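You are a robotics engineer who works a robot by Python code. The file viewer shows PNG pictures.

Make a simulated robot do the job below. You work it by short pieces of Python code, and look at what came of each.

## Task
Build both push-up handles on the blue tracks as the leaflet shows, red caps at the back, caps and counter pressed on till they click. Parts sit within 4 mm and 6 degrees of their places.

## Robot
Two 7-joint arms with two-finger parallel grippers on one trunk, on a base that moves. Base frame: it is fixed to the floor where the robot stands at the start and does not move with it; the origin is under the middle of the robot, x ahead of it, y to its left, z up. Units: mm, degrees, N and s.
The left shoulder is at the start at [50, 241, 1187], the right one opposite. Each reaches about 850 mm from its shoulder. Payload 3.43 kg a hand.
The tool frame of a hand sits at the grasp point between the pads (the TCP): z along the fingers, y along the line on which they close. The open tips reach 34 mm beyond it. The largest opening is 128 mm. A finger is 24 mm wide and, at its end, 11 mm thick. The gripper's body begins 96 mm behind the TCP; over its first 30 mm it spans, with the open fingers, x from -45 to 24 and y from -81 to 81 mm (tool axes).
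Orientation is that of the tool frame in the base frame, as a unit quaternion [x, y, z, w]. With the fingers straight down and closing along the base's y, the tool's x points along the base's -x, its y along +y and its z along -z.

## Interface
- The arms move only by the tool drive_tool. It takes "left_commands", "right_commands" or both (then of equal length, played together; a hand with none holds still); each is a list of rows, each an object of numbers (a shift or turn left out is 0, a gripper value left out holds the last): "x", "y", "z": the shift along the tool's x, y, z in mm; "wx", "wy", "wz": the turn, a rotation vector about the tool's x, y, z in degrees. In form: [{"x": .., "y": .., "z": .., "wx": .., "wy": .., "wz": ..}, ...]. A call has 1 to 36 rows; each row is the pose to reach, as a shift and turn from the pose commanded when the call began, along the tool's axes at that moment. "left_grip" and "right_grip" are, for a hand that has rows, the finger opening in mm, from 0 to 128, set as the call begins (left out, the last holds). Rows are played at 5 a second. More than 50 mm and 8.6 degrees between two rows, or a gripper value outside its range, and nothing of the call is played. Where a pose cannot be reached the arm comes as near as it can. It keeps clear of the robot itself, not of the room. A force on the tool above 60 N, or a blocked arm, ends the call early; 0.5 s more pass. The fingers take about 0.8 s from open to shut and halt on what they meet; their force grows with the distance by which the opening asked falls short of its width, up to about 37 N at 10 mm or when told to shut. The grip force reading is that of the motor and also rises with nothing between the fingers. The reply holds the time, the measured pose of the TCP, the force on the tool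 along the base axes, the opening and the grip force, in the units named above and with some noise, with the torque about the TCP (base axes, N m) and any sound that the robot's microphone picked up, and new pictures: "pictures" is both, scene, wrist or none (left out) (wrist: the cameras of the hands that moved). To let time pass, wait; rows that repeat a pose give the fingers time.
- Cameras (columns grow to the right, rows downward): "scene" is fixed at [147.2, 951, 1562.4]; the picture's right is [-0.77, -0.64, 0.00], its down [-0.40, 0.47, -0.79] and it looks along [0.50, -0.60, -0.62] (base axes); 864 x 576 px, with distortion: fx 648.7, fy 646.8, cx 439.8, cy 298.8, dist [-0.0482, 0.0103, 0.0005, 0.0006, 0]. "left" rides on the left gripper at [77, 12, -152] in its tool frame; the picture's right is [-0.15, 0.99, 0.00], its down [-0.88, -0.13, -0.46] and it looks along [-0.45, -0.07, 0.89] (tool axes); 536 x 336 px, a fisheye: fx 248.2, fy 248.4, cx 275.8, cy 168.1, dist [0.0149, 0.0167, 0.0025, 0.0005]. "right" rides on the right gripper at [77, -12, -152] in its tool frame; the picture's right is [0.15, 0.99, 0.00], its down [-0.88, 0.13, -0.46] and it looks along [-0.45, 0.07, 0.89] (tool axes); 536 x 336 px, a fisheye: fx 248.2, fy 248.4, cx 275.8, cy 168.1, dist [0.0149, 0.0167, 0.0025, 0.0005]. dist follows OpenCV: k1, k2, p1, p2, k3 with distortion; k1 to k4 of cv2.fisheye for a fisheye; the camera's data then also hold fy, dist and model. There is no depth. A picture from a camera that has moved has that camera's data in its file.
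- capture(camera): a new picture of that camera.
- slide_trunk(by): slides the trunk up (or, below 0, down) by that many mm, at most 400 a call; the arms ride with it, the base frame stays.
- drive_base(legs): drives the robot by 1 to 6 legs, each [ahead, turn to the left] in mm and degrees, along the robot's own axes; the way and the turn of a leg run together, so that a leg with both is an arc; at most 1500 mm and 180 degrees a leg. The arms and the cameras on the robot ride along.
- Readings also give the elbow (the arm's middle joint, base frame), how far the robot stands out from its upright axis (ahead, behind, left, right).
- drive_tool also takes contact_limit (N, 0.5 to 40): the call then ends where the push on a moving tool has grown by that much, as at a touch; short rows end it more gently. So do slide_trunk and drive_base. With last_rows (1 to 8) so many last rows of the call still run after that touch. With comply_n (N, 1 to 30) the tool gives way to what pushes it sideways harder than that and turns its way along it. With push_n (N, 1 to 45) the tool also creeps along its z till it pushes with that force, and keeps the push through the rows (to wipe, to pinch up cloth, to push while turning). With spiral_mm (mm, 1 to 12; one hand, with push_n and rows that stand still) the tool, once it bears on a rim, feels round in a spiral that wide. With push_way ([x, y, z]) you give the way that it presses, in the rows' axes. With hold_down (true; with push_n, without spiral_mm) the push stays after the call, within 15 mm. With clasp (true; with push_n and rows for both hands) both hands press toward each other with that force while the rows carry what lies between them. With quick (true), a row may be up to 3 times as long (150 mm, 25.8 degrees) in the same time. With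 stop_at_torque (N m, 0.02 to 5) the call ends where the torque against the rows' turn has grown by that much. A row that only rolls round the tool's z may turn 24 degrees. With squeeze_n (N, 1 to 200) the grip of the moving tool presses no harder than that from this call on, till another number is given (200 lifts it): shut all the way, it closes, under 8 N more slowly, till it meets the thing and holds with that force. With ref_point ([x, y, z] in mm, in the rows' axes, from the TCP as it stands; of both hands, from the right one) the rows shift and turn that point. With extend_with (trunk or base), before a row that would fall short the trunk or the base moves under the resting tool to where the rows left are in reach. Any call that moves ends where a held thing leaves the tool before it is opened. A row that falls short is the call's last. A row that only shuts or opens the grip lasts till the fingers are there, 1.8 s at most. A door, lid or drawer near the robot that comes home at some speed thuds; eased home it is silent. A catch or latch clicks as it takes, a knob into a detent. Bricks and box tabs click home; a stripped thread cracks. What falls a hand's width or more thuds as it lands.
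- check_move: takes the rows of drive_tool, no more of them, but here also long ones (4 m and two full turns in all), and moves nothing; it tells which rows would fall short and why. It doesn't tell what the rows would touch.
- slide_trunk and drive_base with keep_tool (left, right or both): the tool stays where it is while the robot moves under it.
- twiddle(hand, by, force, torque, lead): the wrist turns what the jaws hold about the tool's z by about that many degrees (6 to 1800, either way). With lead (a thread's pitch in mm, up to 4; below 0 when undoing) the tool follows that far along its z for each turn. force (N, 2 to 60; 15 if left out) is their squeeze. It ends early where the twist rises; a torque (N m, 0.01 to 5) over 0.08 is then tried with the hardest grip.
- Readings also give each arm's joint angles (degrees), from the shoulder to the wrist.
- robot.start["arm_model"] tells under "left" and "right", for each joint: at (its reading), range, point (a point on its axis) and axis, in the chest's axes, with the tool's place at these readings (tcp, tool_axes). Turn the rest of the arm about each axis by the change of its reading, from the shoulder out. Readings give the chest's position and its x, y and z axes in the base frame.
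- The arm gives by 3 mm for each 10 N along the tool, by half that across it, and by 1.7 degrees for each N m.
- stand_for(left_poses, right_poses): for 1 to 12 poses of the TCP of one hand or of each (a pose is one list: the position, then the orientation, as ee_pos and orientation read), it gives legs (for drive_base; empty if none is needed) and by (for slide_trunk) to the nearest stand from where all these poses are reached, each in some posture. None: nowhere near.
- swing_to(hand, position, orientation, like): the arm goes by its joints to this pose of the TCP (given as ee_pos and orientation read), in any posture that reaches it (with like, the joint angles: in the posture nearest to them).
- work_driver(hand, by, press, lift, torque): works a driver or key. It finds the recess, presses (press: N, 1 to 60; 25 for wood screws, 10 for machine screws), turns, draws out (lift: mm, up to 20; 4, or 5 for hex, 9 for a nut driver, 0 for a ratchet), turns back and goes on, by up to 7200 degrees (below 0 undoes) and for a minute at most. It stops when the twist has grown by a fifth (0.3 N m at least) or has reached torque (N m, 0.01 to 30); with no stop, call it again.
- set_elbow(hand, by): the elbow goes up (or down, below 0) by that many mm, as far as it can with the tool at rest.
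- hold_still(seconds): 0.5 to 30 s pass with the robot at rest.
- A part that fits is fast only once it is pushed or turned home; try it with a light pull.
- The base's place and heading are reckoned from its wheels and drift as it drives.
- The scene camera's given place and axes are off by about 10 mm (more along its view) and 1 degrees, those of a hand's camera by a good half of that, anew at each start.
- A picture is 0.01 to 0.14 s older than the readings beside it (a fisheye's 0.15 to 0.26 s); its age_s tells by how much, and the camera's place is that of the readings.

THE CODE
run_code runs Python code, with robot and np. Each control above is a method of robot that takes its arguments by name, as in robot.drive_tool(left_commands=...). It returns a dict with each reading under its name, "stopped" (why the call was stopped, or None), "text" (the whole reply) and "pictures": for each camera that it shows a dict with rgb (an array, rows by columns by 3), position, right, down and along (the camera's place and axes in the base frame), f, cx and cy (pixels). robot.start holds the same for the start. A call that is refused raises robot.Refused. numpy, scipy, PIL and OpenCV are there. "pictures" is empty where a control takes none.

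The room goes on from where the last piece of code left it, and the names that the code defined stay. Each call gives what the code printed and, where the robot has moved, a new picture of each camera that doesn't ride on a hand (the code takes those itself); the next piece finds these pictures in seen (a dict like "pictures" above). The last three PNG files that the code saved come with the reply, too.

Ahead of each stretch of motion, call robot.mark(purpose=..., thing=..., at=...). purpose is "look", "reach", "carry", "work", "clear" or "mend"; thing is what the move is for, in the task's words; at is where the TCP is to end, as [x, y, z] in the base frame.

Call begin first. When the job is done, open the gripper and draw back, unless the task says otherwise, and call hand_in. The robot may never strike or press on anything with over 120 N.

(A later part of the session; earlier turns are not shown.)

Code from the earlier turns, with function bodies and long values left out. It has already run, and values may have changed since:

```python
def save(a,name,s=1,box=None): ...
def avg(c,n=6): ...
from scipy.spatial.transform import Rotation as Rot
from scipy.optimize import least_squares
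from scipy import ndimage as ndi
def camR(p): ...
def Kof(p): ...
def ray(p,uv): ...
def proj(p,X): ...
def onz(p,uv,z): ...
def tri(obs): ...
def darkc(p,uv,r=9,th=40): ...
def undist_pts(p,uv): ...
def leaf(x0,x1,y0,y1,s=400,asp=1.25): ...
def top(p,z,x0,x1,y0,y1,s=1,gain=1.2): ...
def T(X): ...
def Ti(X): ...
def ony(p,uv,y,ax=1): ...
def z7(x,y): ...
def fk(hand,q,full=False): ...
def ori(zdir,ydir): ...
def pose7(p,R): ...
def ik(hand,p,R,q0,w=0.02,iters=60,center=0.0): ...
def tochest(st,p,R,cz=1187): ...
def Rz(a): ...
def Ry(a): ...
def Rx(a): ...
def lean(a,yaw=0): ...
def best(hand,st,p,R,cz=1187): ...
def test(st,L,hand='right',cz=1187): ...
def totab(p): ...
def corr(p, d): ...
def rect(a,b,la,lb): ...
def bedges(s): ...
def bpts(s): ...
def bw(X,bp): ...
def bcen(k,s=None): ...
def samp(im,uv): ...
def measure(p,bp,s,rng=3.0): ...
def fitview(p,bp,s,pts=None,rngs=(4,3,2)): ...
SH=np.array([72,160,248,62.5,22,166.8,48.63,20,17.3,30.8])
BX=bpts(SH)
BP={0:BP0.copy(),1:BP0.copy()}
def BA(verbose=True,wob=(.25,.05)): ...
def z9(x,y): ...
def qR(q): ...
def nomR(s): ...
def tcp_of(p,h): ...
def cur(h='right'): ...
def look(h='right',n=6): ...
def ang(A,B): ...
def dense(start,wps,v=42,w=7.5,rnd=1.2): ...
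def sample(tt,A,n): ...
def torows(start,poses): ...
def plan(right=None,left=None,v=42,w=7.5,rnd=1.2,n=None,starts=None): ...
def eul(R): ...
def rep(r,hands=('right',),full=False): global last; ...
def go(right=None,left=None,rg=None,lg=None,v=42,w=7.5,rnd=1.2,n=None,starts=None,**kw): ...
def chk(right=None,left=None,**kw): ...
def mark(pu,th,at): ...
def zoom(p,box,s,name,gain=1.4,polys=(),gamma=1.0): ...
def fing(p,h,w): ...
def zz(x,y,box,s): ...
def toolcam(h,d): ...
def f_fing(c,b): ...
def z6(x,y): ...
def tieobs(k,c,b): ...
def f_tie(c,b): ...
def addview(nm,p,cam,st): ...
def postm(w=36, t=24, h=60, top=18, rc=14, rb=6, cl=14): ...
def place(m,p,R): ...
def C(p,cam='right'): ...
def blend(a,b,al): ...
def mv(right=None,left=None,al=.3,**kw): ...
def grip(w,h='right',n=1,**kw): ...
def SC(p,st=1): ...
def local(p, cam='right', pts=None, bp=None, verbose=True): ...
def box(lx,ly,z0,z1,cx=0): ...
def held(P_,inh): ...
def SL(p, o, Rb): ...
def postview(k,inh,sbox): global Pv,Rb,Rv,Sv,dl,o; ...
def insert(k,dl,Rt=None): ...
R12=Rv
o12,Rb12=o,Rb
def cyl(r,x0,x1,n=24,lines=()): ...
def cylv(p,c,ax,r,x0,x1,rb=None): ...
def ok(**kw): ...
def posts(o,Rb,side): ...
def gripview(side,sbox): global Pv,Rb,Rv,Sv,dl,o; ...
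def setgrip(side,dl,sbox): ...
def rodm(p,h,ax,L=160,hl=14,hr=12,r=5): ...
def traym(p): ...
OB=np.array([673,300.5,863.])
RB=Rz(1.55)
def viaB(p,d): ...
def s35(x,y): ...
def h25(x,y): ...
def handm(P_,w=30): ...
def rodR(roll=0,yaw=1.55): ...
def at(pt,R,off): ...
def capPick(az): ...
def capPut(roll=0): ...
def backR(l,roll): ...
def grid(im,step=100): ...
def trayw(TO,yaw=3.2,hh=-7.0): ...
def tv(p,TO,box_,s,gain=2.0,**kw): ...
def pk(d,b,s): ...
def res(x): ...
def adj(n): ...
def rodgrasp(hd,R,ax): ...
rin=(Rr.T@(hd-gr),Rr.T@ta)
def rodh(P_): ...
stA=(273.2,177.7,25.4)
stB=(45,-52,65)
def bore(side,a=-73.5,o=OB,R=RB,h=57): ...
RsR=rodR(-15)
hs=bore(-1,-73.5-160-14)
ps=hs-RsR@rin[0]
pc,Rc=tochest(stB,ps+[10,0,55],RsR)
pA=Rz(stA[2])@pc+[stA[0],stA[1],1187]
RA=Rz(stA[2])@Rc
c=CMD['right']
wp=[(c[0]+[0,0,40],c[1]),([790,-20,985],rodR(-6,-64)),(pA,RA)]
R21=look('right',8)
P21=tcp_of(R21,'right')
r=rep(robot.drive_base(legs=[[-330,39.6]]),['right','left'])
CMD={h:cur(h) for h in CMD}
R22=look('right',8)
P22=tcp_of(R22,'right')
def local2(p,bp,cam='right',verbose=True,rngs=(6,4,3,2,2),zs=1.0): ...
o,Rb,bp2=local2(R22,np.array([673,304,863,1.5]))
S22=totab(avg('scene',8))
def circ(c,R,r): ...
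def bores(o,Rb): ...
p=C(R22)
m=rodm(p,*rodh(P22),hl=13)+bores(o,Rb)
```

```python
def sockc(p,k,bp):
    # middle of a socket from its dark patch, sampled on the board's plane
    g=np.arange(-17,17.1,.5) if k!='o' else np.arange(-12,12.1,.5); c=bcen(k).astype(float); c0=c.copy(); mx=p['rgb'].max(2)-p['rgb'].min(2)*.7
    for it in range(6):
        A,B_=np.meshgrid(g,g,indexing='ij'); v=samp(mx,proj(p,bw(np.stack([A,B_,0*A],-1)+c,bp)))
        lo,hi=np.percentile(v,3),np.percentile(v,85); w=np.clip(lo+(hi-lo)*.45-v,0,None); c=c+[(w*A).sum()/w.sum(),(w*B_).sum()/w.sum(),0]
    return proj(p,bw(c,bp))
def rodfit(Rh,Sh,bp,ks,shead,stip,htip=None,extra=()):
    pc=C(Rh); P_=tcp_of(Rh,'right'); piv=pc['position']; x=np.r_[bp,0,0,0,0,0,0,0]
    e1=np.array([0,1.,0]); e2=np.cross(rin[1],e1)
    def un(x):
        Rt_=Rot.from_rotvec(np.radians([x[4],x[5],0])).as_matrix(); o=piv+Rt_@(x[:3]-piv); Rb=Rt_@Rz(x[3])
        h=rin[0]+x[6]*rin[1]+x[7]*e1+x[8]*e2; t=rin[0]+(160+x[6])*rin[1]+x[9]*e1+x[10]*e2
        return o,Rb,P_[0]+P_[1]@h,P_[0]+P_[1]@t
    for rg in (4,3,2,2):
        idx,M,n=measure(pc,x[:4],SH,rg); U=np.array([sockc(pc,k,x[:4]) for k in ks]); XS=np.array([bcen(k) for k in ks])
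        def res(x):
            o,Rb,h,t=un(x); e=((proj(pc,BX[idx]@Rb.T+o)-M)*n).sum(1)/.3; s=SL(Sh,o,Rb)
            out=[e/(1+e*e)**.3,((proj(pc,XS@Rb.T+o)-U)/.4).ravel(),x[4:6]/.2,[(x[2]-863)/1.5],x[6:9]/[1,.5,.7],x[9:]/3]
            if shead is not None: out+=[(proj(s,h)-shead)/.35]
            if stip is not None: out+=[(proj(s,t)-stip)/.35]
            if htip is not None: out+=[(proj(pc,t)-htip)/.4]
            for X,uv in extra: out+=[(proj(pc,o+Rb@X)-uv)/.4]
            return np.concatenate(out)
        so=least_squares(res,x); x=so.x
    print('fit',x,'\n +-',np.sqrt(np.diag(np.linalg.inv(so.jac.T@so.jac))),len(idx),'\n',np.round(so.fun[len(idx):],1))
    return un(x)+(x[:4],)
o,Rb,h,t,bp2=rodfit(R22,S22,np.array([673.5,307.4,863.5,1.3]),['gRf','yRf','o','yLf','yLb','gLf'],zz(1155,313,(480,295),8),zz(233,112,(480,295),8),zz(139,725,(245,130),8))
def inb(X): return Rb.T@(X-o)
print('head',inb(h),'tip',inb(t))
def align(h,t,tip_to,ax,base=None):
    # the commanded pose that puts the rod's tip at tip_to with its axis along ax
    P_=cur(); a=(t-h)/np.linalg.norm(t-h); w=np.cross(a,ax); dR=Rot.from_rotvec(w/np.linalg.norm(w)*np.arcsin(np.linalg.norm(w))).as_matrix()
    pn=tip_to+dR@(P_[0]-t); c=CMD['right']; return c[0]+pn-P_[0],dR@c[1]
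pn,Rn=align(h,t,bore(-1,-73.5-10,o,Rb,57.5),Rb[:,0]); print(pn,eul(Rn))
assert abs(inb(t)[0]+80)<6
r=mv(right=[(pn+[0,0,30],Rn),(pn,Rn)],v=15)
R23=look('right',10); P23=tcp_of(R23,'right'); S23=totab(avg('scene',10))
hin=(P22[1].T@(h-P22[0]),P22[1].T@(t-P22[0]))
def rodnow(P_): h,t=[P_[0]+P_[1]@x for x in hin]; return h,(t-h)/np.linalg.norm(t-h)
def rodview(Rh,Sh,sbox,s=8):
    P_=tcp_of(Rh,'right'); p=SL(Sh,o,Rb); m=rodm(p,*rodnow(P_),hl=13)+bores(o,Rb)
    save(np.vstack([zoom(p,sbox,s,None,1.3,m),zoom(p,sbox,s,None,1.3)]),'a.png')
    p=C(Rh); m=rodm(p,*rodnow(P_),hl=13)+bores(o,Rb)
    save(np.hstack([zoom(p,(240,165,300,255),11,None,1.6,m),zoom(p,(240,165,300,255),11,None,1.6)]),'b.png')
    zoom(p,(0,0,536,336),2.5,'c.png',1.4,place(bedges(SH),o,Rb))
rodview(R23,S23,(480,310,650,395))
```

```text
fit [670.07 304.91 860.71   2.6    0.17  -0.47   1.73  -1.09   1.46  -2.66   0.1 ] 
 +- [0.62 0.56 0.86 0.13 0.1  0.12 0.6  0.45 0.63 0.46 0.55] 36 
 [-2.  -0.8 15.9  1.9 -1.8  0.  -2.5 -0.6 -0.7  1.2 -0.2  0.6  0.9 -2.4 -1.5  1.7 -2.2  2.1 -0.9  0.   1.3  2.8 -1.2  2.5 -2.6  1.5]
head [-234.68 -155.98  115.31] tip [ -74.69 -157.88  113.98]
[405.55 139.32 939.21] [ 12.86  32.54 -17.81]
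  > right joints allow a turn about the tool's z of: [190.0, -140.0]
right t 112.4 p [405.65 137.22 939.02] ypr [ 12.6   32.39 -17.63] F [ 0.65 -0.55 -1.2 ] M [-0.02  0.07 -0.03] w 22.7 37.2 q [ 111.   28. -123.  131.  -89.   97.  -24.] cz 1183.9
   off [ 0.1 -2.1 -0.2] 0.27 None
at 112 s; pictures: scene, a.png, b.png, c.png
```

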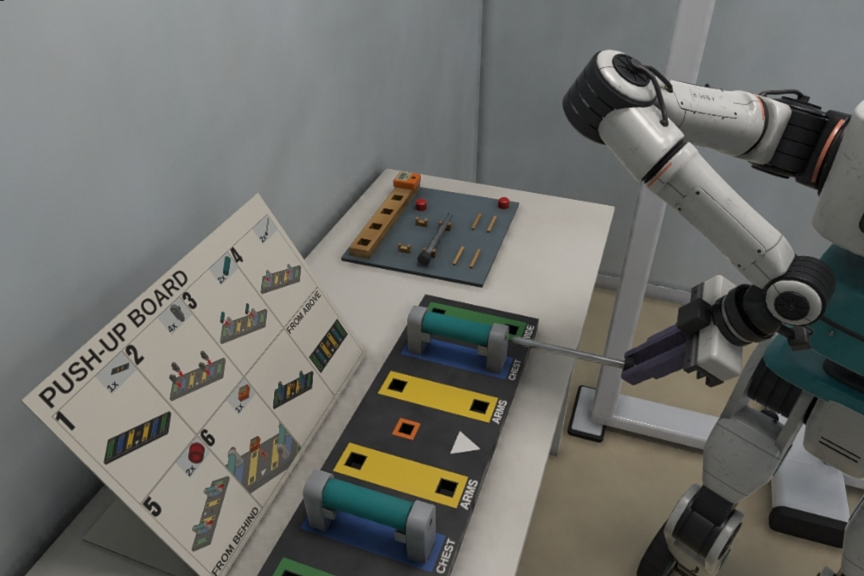

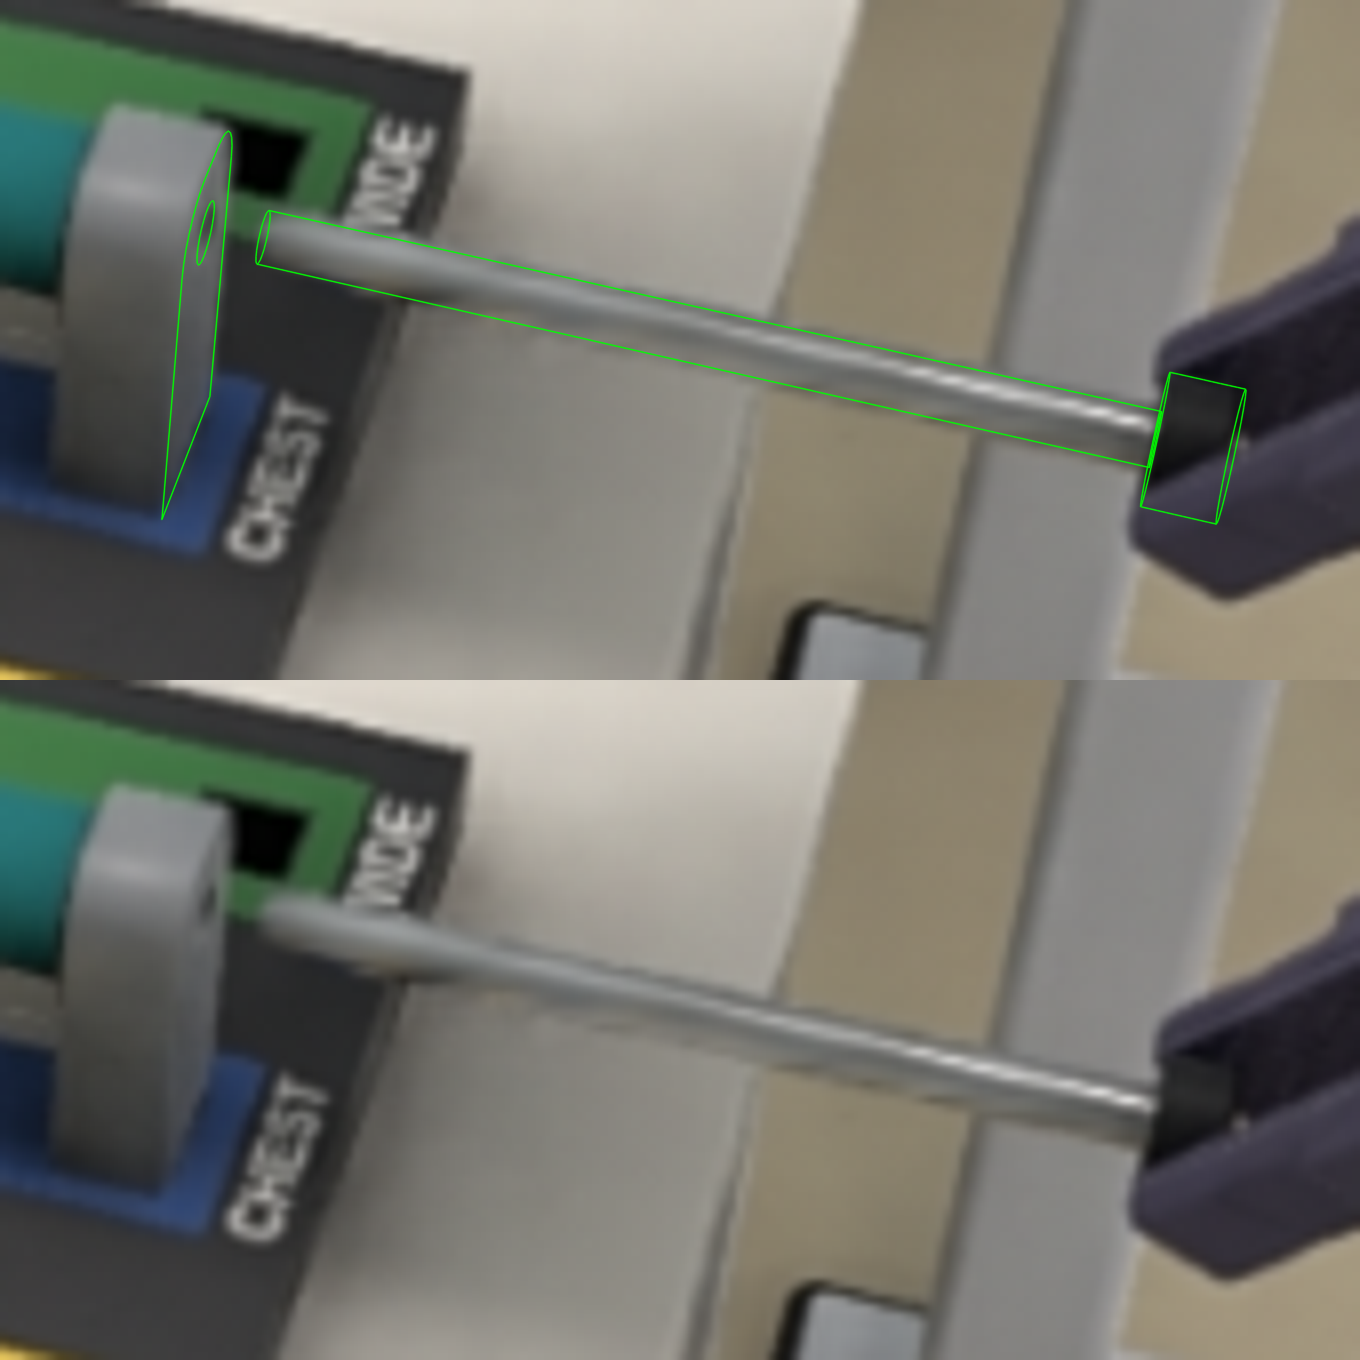

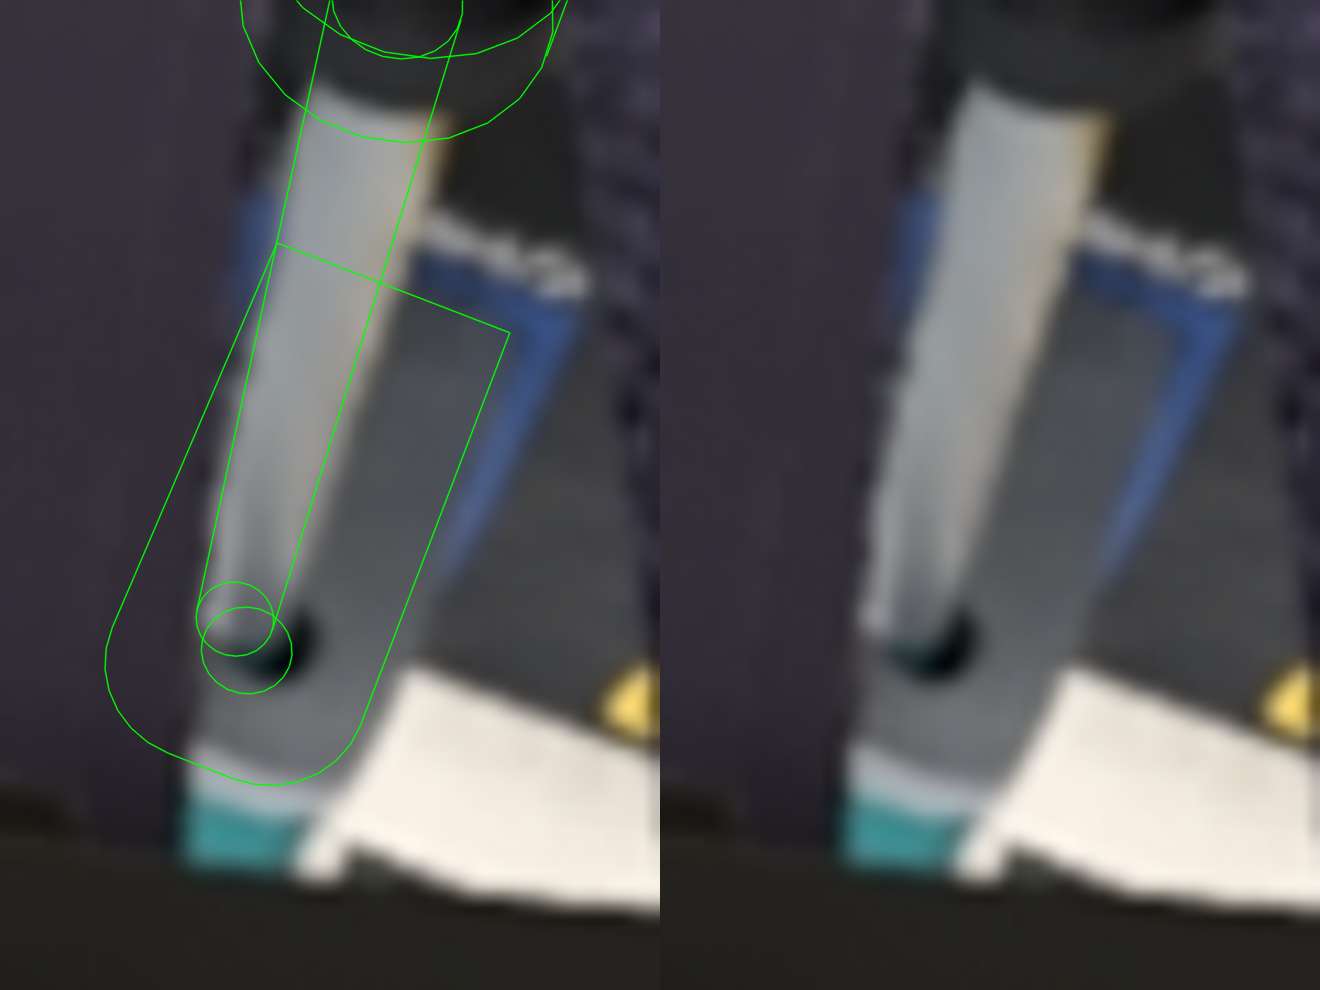

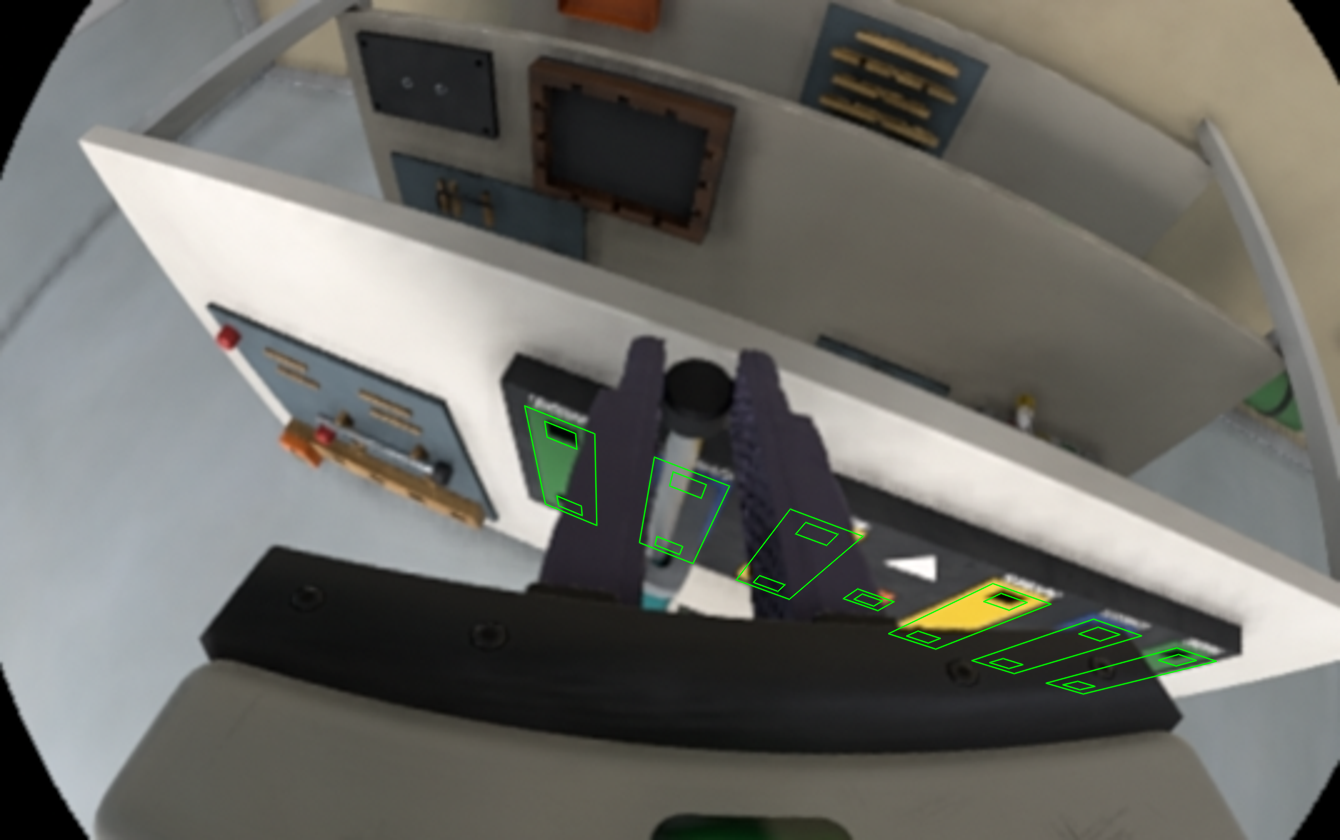

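```python
o,Rb,h,t,bp2=rodfit(R22,S22,np.array([673.5,307.4,863.5,1.5]),['gRf','o','yLf','yLb','gLf'],zz(1155,313,(480,295),8),zz(233,112,(480,295),8),zz(142,725,(245,130),8))
print('head',inb(h),'tip',inb(t))
# triangle's middle on the board from a view from above
def brightc(p,uv,r=14,th=.6):
    im=p['rgb'].min(2); u,v=int(round(uv[0])),int(round(uv[1])); w=im[v-r:v+r+1,u-r:u+r+1]; lo=np.median(w); hi=w[r,r]
    l,n=ndi.label(w>lo+.3*(hi-lo)); m=(l==l[r,r])*np.clip((w-lo)/(hi-lo)-.3,0,.4); yy,xx=np.nonzero(m); return np.c_[xx+u-r,yy+v-r],m[yy,xx]
uv,w=brightc(C(R12),h25(1022,408),22); TRI=Rb12.T@(onz(C(R12),(uv*w[:,None]).sum(0)/w.sum(),o12[2])-o12); TRI[2]=0; print(TRI)
uv,w=brightc(C(R23),h25(918,567),16); tuv=(uv*w[:,None]).sum(0)/w.sum()
buv=zz(272,640,(240,165),11)
o,Rb,h,t,bp3=rodfit(R23,S23,bp2,['gRf','yLf'],zz(1153,437,(480,310),8),zz(263,238,(480,310),8),zz(243,613,(240,165),11),[(TRI,tuv)])
print('head',inb(h),'tip',inb(t))
Bx,e=tri([(C(R23),buv),(SL(S23,o,Rb),zz(207,226,(480,310),8))]); print('bore',inb(Bx),e)
hin=(P23[1].T@(h-P23[0]),P23[1].T@(t-P23[0]))
rodview(R23,S23,(480,310,650,395))
```

```text
fit [670.73 308.69 864.05   1.63  -0.38  -0.16  -0.32  -0.19   0.24  -1.58   0.21] 
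 +- [0.62 0.42 0.77 0.11 0.08 0.11 0.6  0.45 0.63 0.45 0.54] 51 
 [ 0.2 -0.8  0.1 -0.2  0.1  0.1 -0.2  0.2 -1.4  0.1 -1.9 -0.8  0.7 -0.3 -0.4  0.3 -0.5  0.1  0.5  0.5 -0.8  1.4 -1.5  0.8]
head [-234.25 -162.14  111.45] tip [ -74.25 -160.85  112.27]
[-61.81  -0.53   0.  ]
fit [672.64 308.35 862.61   2.01  -0.54   0.     1.39   0.2   -0.28  -0.99  -1.09] 
 +- [0.8  0.46 0.89 0.17 0.1  0.13 0.66 0.45 0.64 0.45 0.56] 24 
 [-6.5 -1.4 -0.1  0.2 -2.7  0.  -0.3  1.4  0.4 -0.4 -0.3 -0.4  0.5 -0.4  0.3 -1.2  1.3 -0.6 -0.2  0.5]
head [-243.52 -165.76   54.6 ] tip [ -83.53 -164.06   55.95]
bore [ -73.69 -160.71   56.48] [array([-0.7,  0.4]), array([0. , 0.8])]
at 112 s; pictures: a.png, b.png, c.png
```

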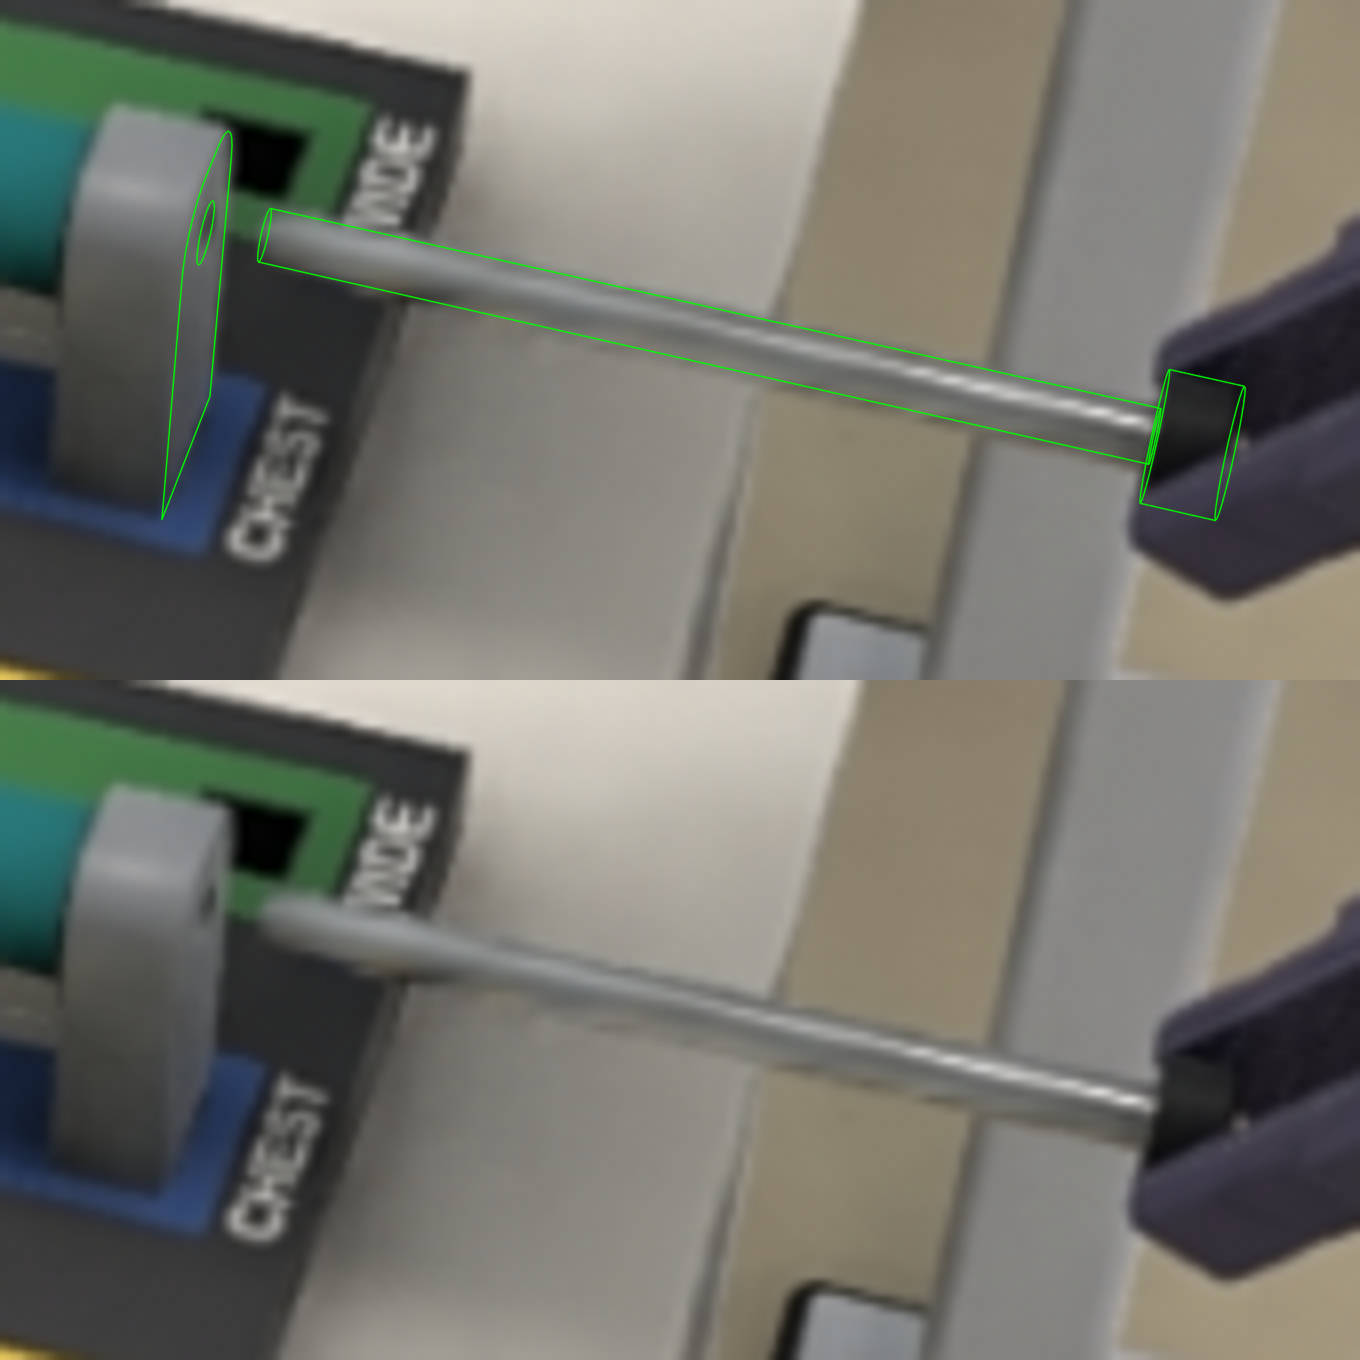

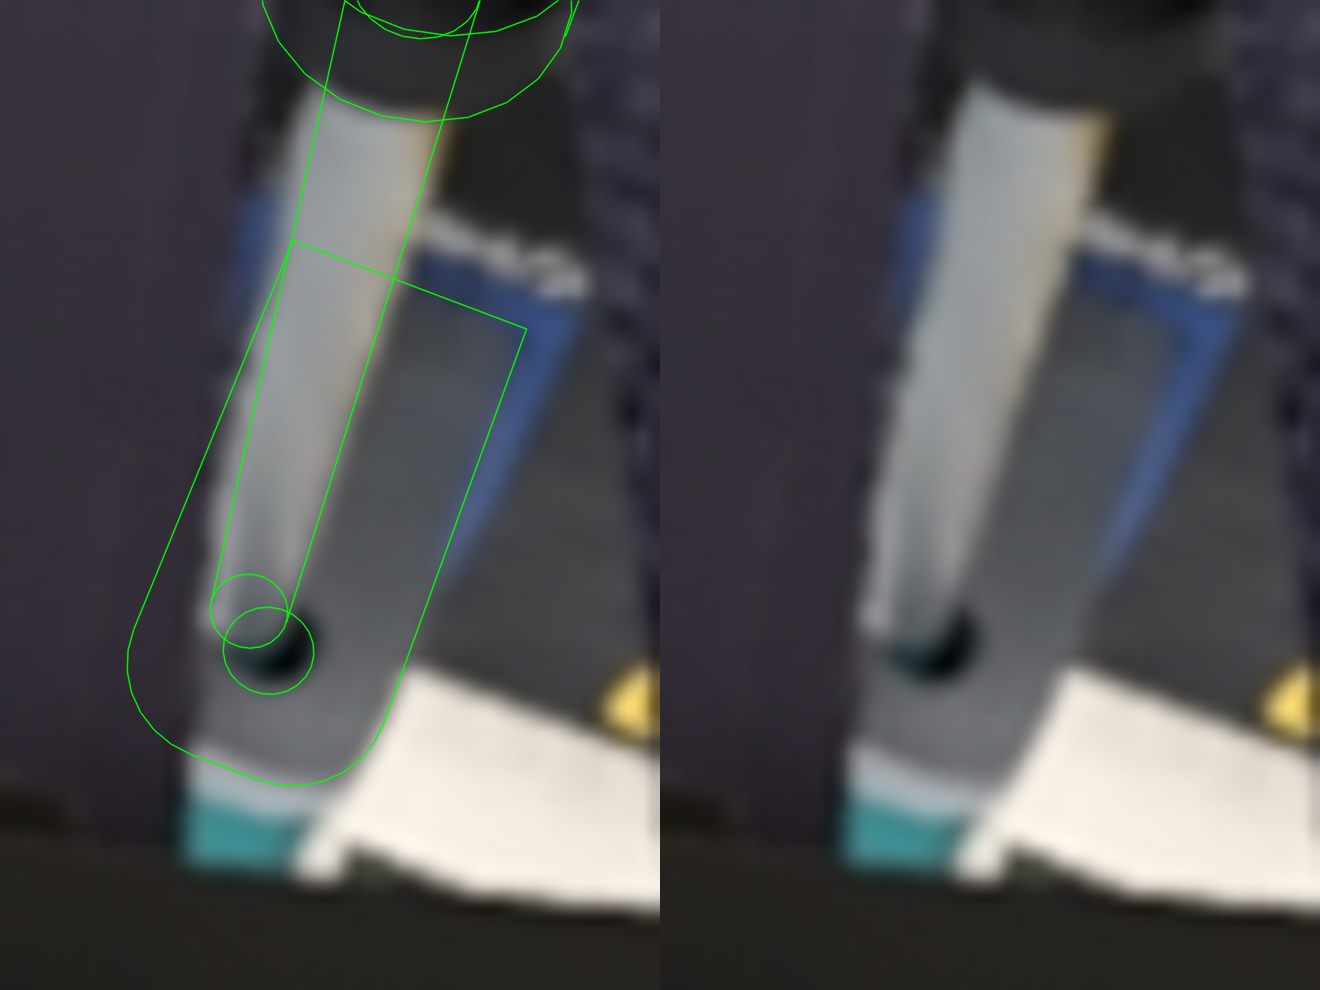

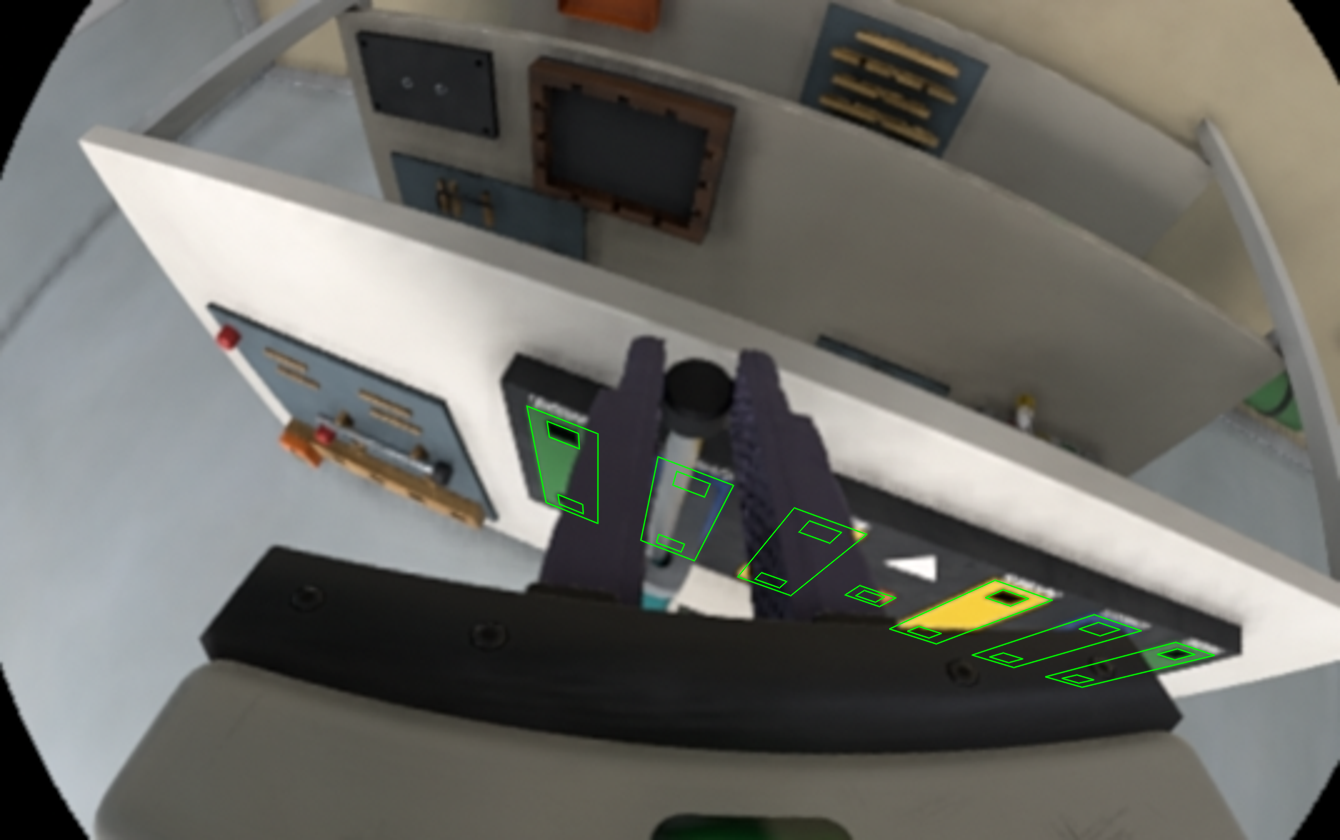

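```python
o,Rb,h,t,bp3=rodfit(R23,S23,bp2,['yLf'],zz(1153,437,(480,310),8),zz(263,238,(480,310),8),zz(242,613,(240,165),11),[(TRI*[1,0,0],tuv)])
print('head',inb(h),'tip',inb(t))
Bx,e=tri([(C(R23),buv),(SL(S23,o,Rb),zz(207,228,(480,310),8))]); print('bore',inb(Bx),e)
hin=(P23[1].T@(h-P23[0]),P23[1].T@(t-P23[0]))
AX=Rz(1.6)@Ry(-.1)@[1,0,0]
pn,Rn=align(h,t,Bx-2.5*AX,AX); print(pn-CMD['right'][0],eul(Rn))
assert np.linalg.norm(pn-CMD['right'][0])<13
r=mv(right=[(pn,Rn)],v=5,al=0)
R24=look('right',10); P24=tcp_of(R24,'right'); S24=totab(avg('scene',10))
rodview(R24,S24,(480,310,650,395))
```

```text
fit [671.22 306.01 862.37   2.03  -0.18   0.07  -0.07  -0.09   0.1   -1.29  -0.58] 
 +- [0.89 0.64 0.91 0.16 0.13 0.13 0.75 0.46 0.65 0.45 0.57] 24 
 [-0.3  0.3 -0.9  0.4 -0.4 -0.1 -0.2  0.1 -0.4 -0.2  0.3  0.3 -0.3 -1.1  1.1 -0.6 -0.2  0. ]
head [-243.44 -164.26   55.51] tip [ -83.45 -162.59   57.13]
bore [ -74.06 -159.     57.63] [array([-0.7,  0.4]), array([-0. ,  0.7])]
[6.88 7.23 1.78] [ 11.7   32.1  -17.67]
  > right joints allow a turn about the tool's z of: [200.0, -140.0]
right t 113.5 p [412.86 145.01 942.11] ypr [ 11.81  32.29 -17.51] F [-0.13 -0.06 -0.2 ] M [0.01 0.07 0.01] w 22.7 37.1 q [ 112.   28. -123.  129.  -89.   97.  -26.] cz 1183.9
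   off [ 0.39 -0.91  1.17] 0.30 None
at 114 s; pictures: scene, a.png, b.png, c.png
```

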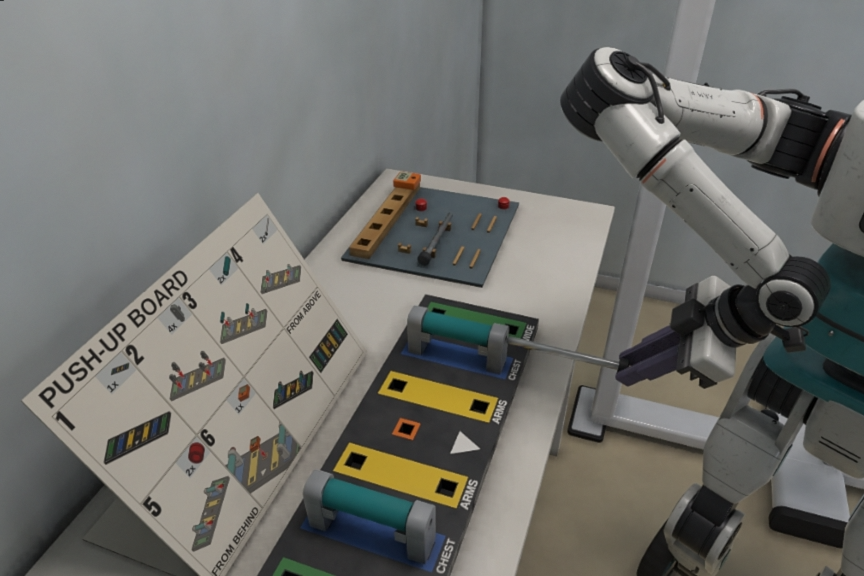

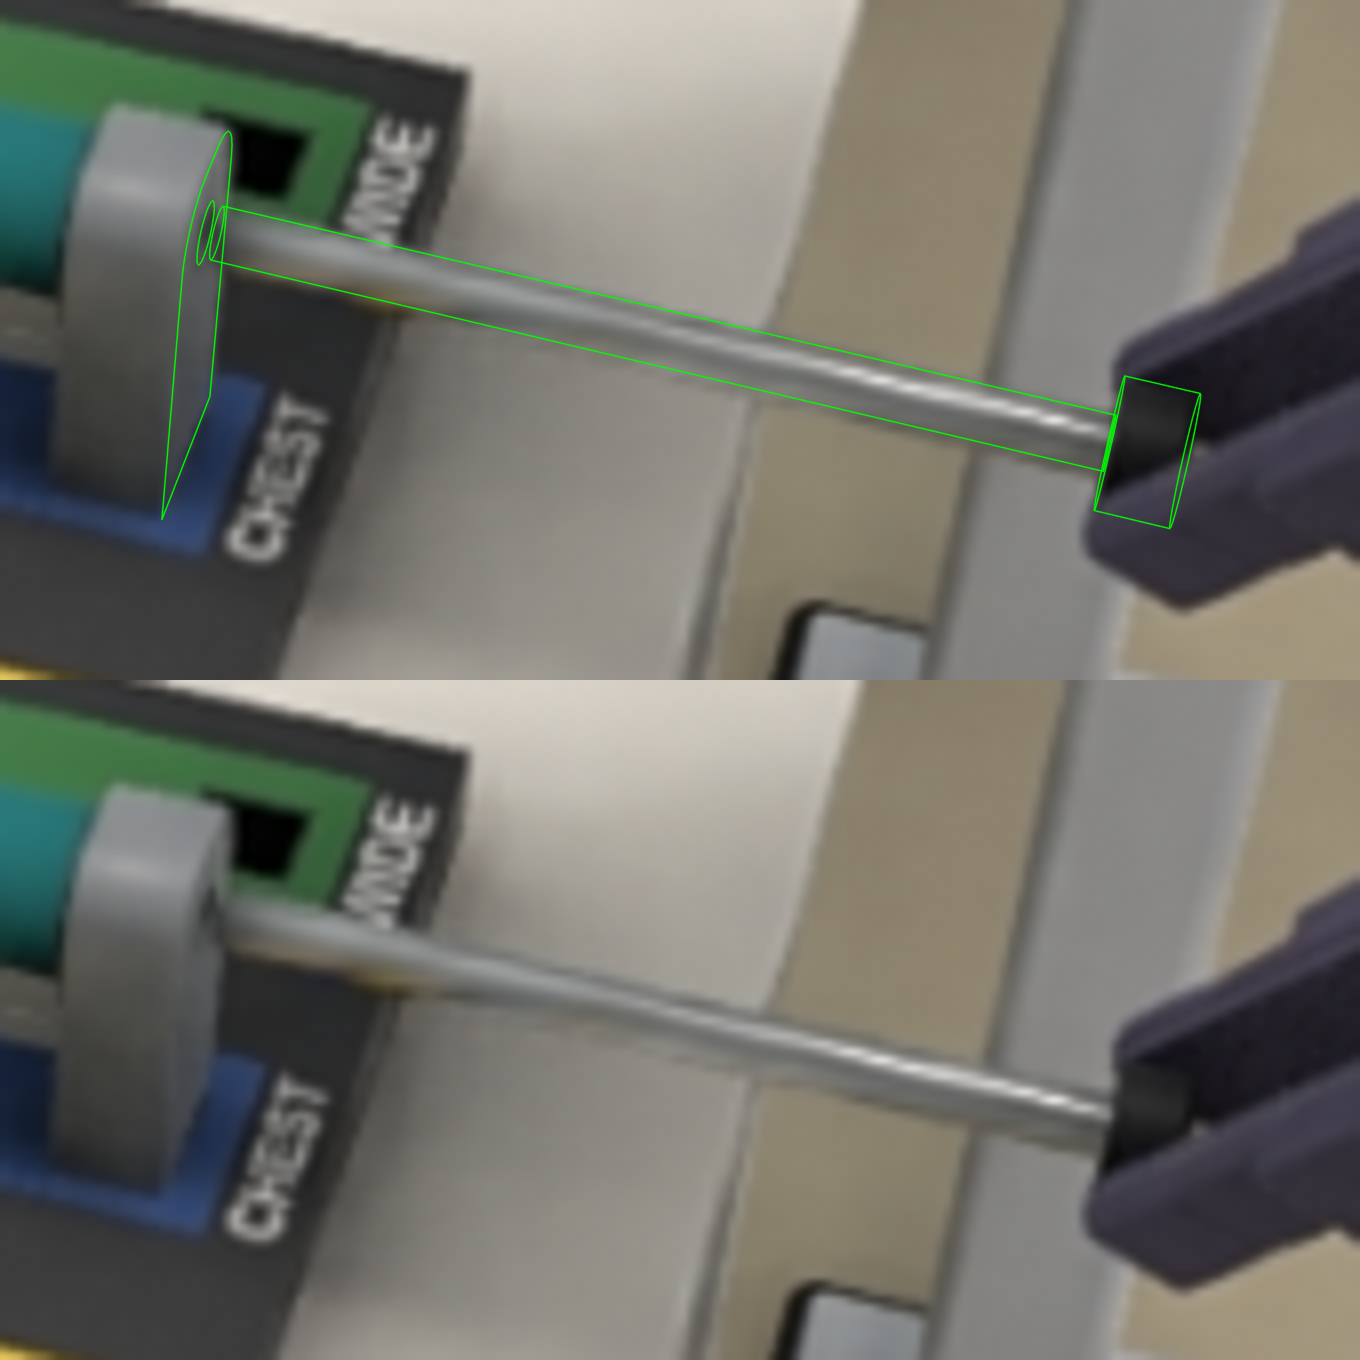

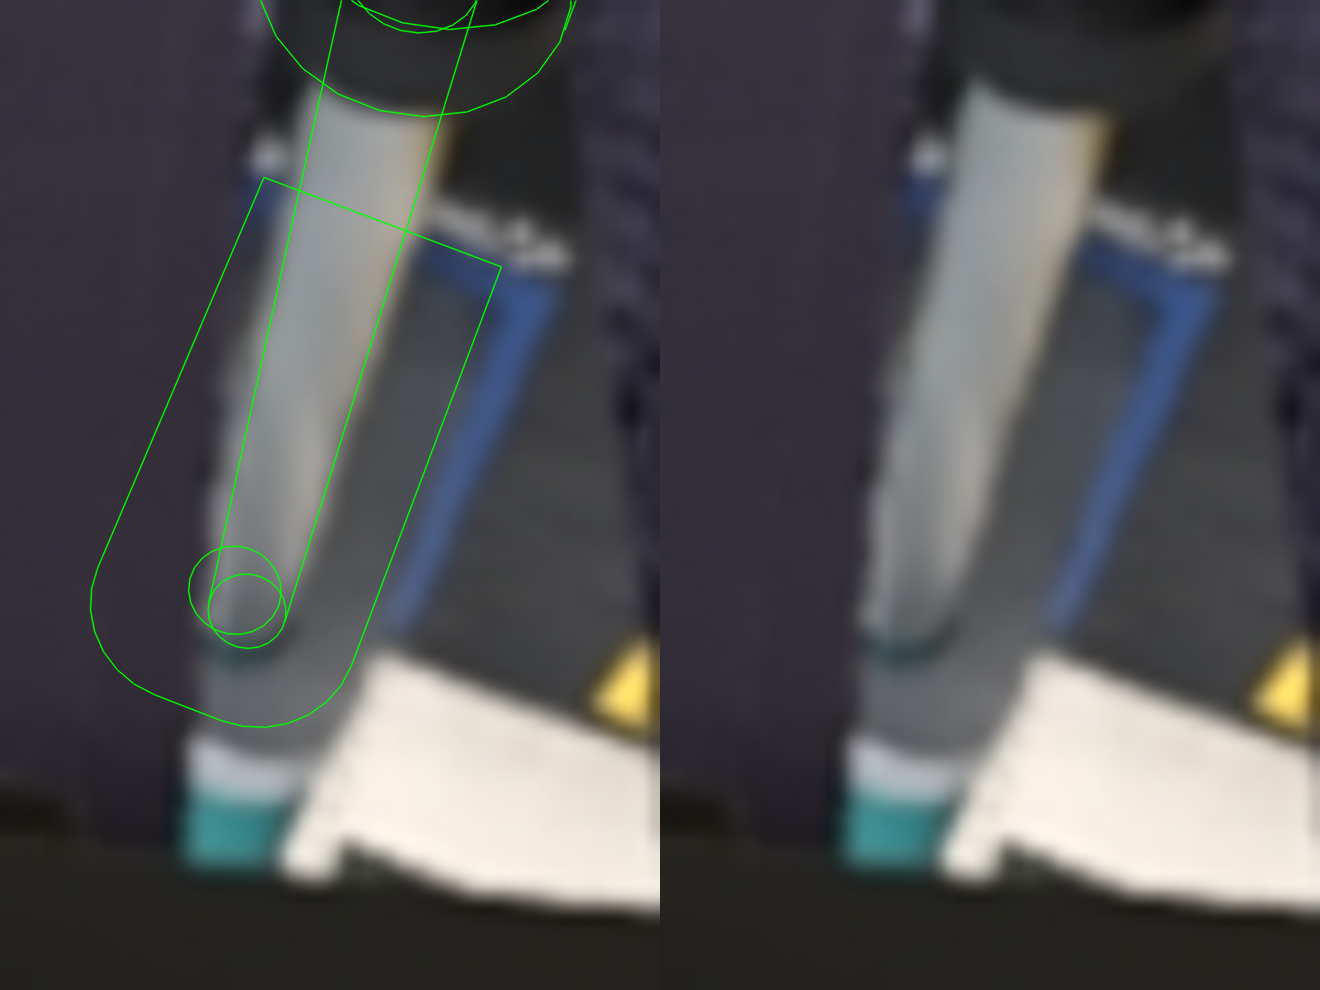

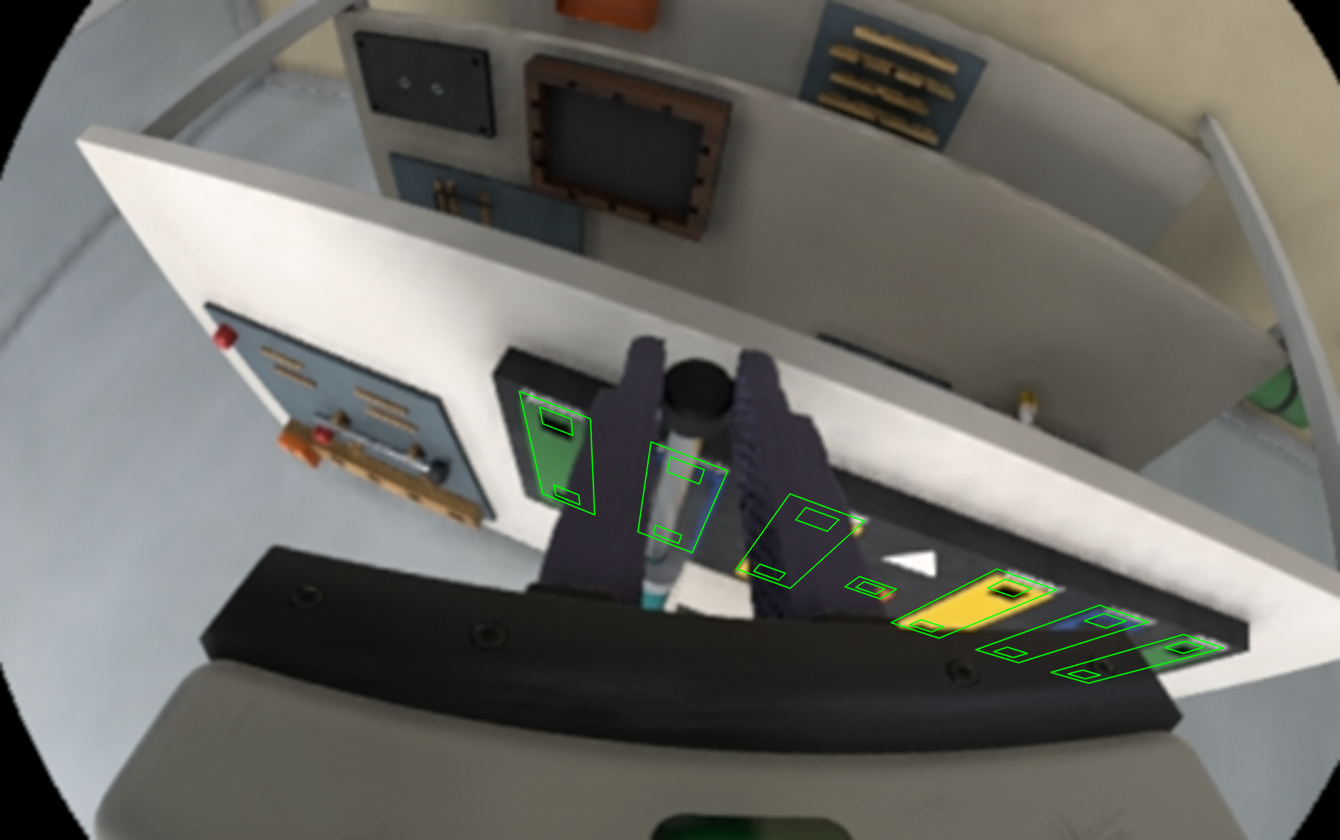

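```python
c=CMD['right']; pend=c[0]+162*AX
ok(right=[(pend,c[1])])
mark('work','first rod, pushed through posts and grip',pend)
r=mv(right=[(c[0]+116*AX,c[1])],v=5,contact_limit=4,al=0)
R25=look('right',8); P25=tcp_of(R25,'right'); S25=totab(avg('scene',8))
print('went',(P25[0]-P24[0])@AX)
rodview(R25,S25,(400,290,600,390),7)
```

```text
every row is in reach
  > right joints allow a turn about the tool's z of: [220.0, -120.0]
right t 118.8 p [527.8  149.97 941.28] ypr [ 11.46  32.19 -17.57] F [-0.93 -0.52  0.1 ] M [0.   0.   0.01] w 22.7 36.9 q [ 117.   47. -133.  124. -101.   95.  -48.] cz 1183.9
   off [-0.61  0.81  0.14] 0.22 None
went 115.03876852904915
at 119 s; pictures: scene, a.png, b.png, c.png
```

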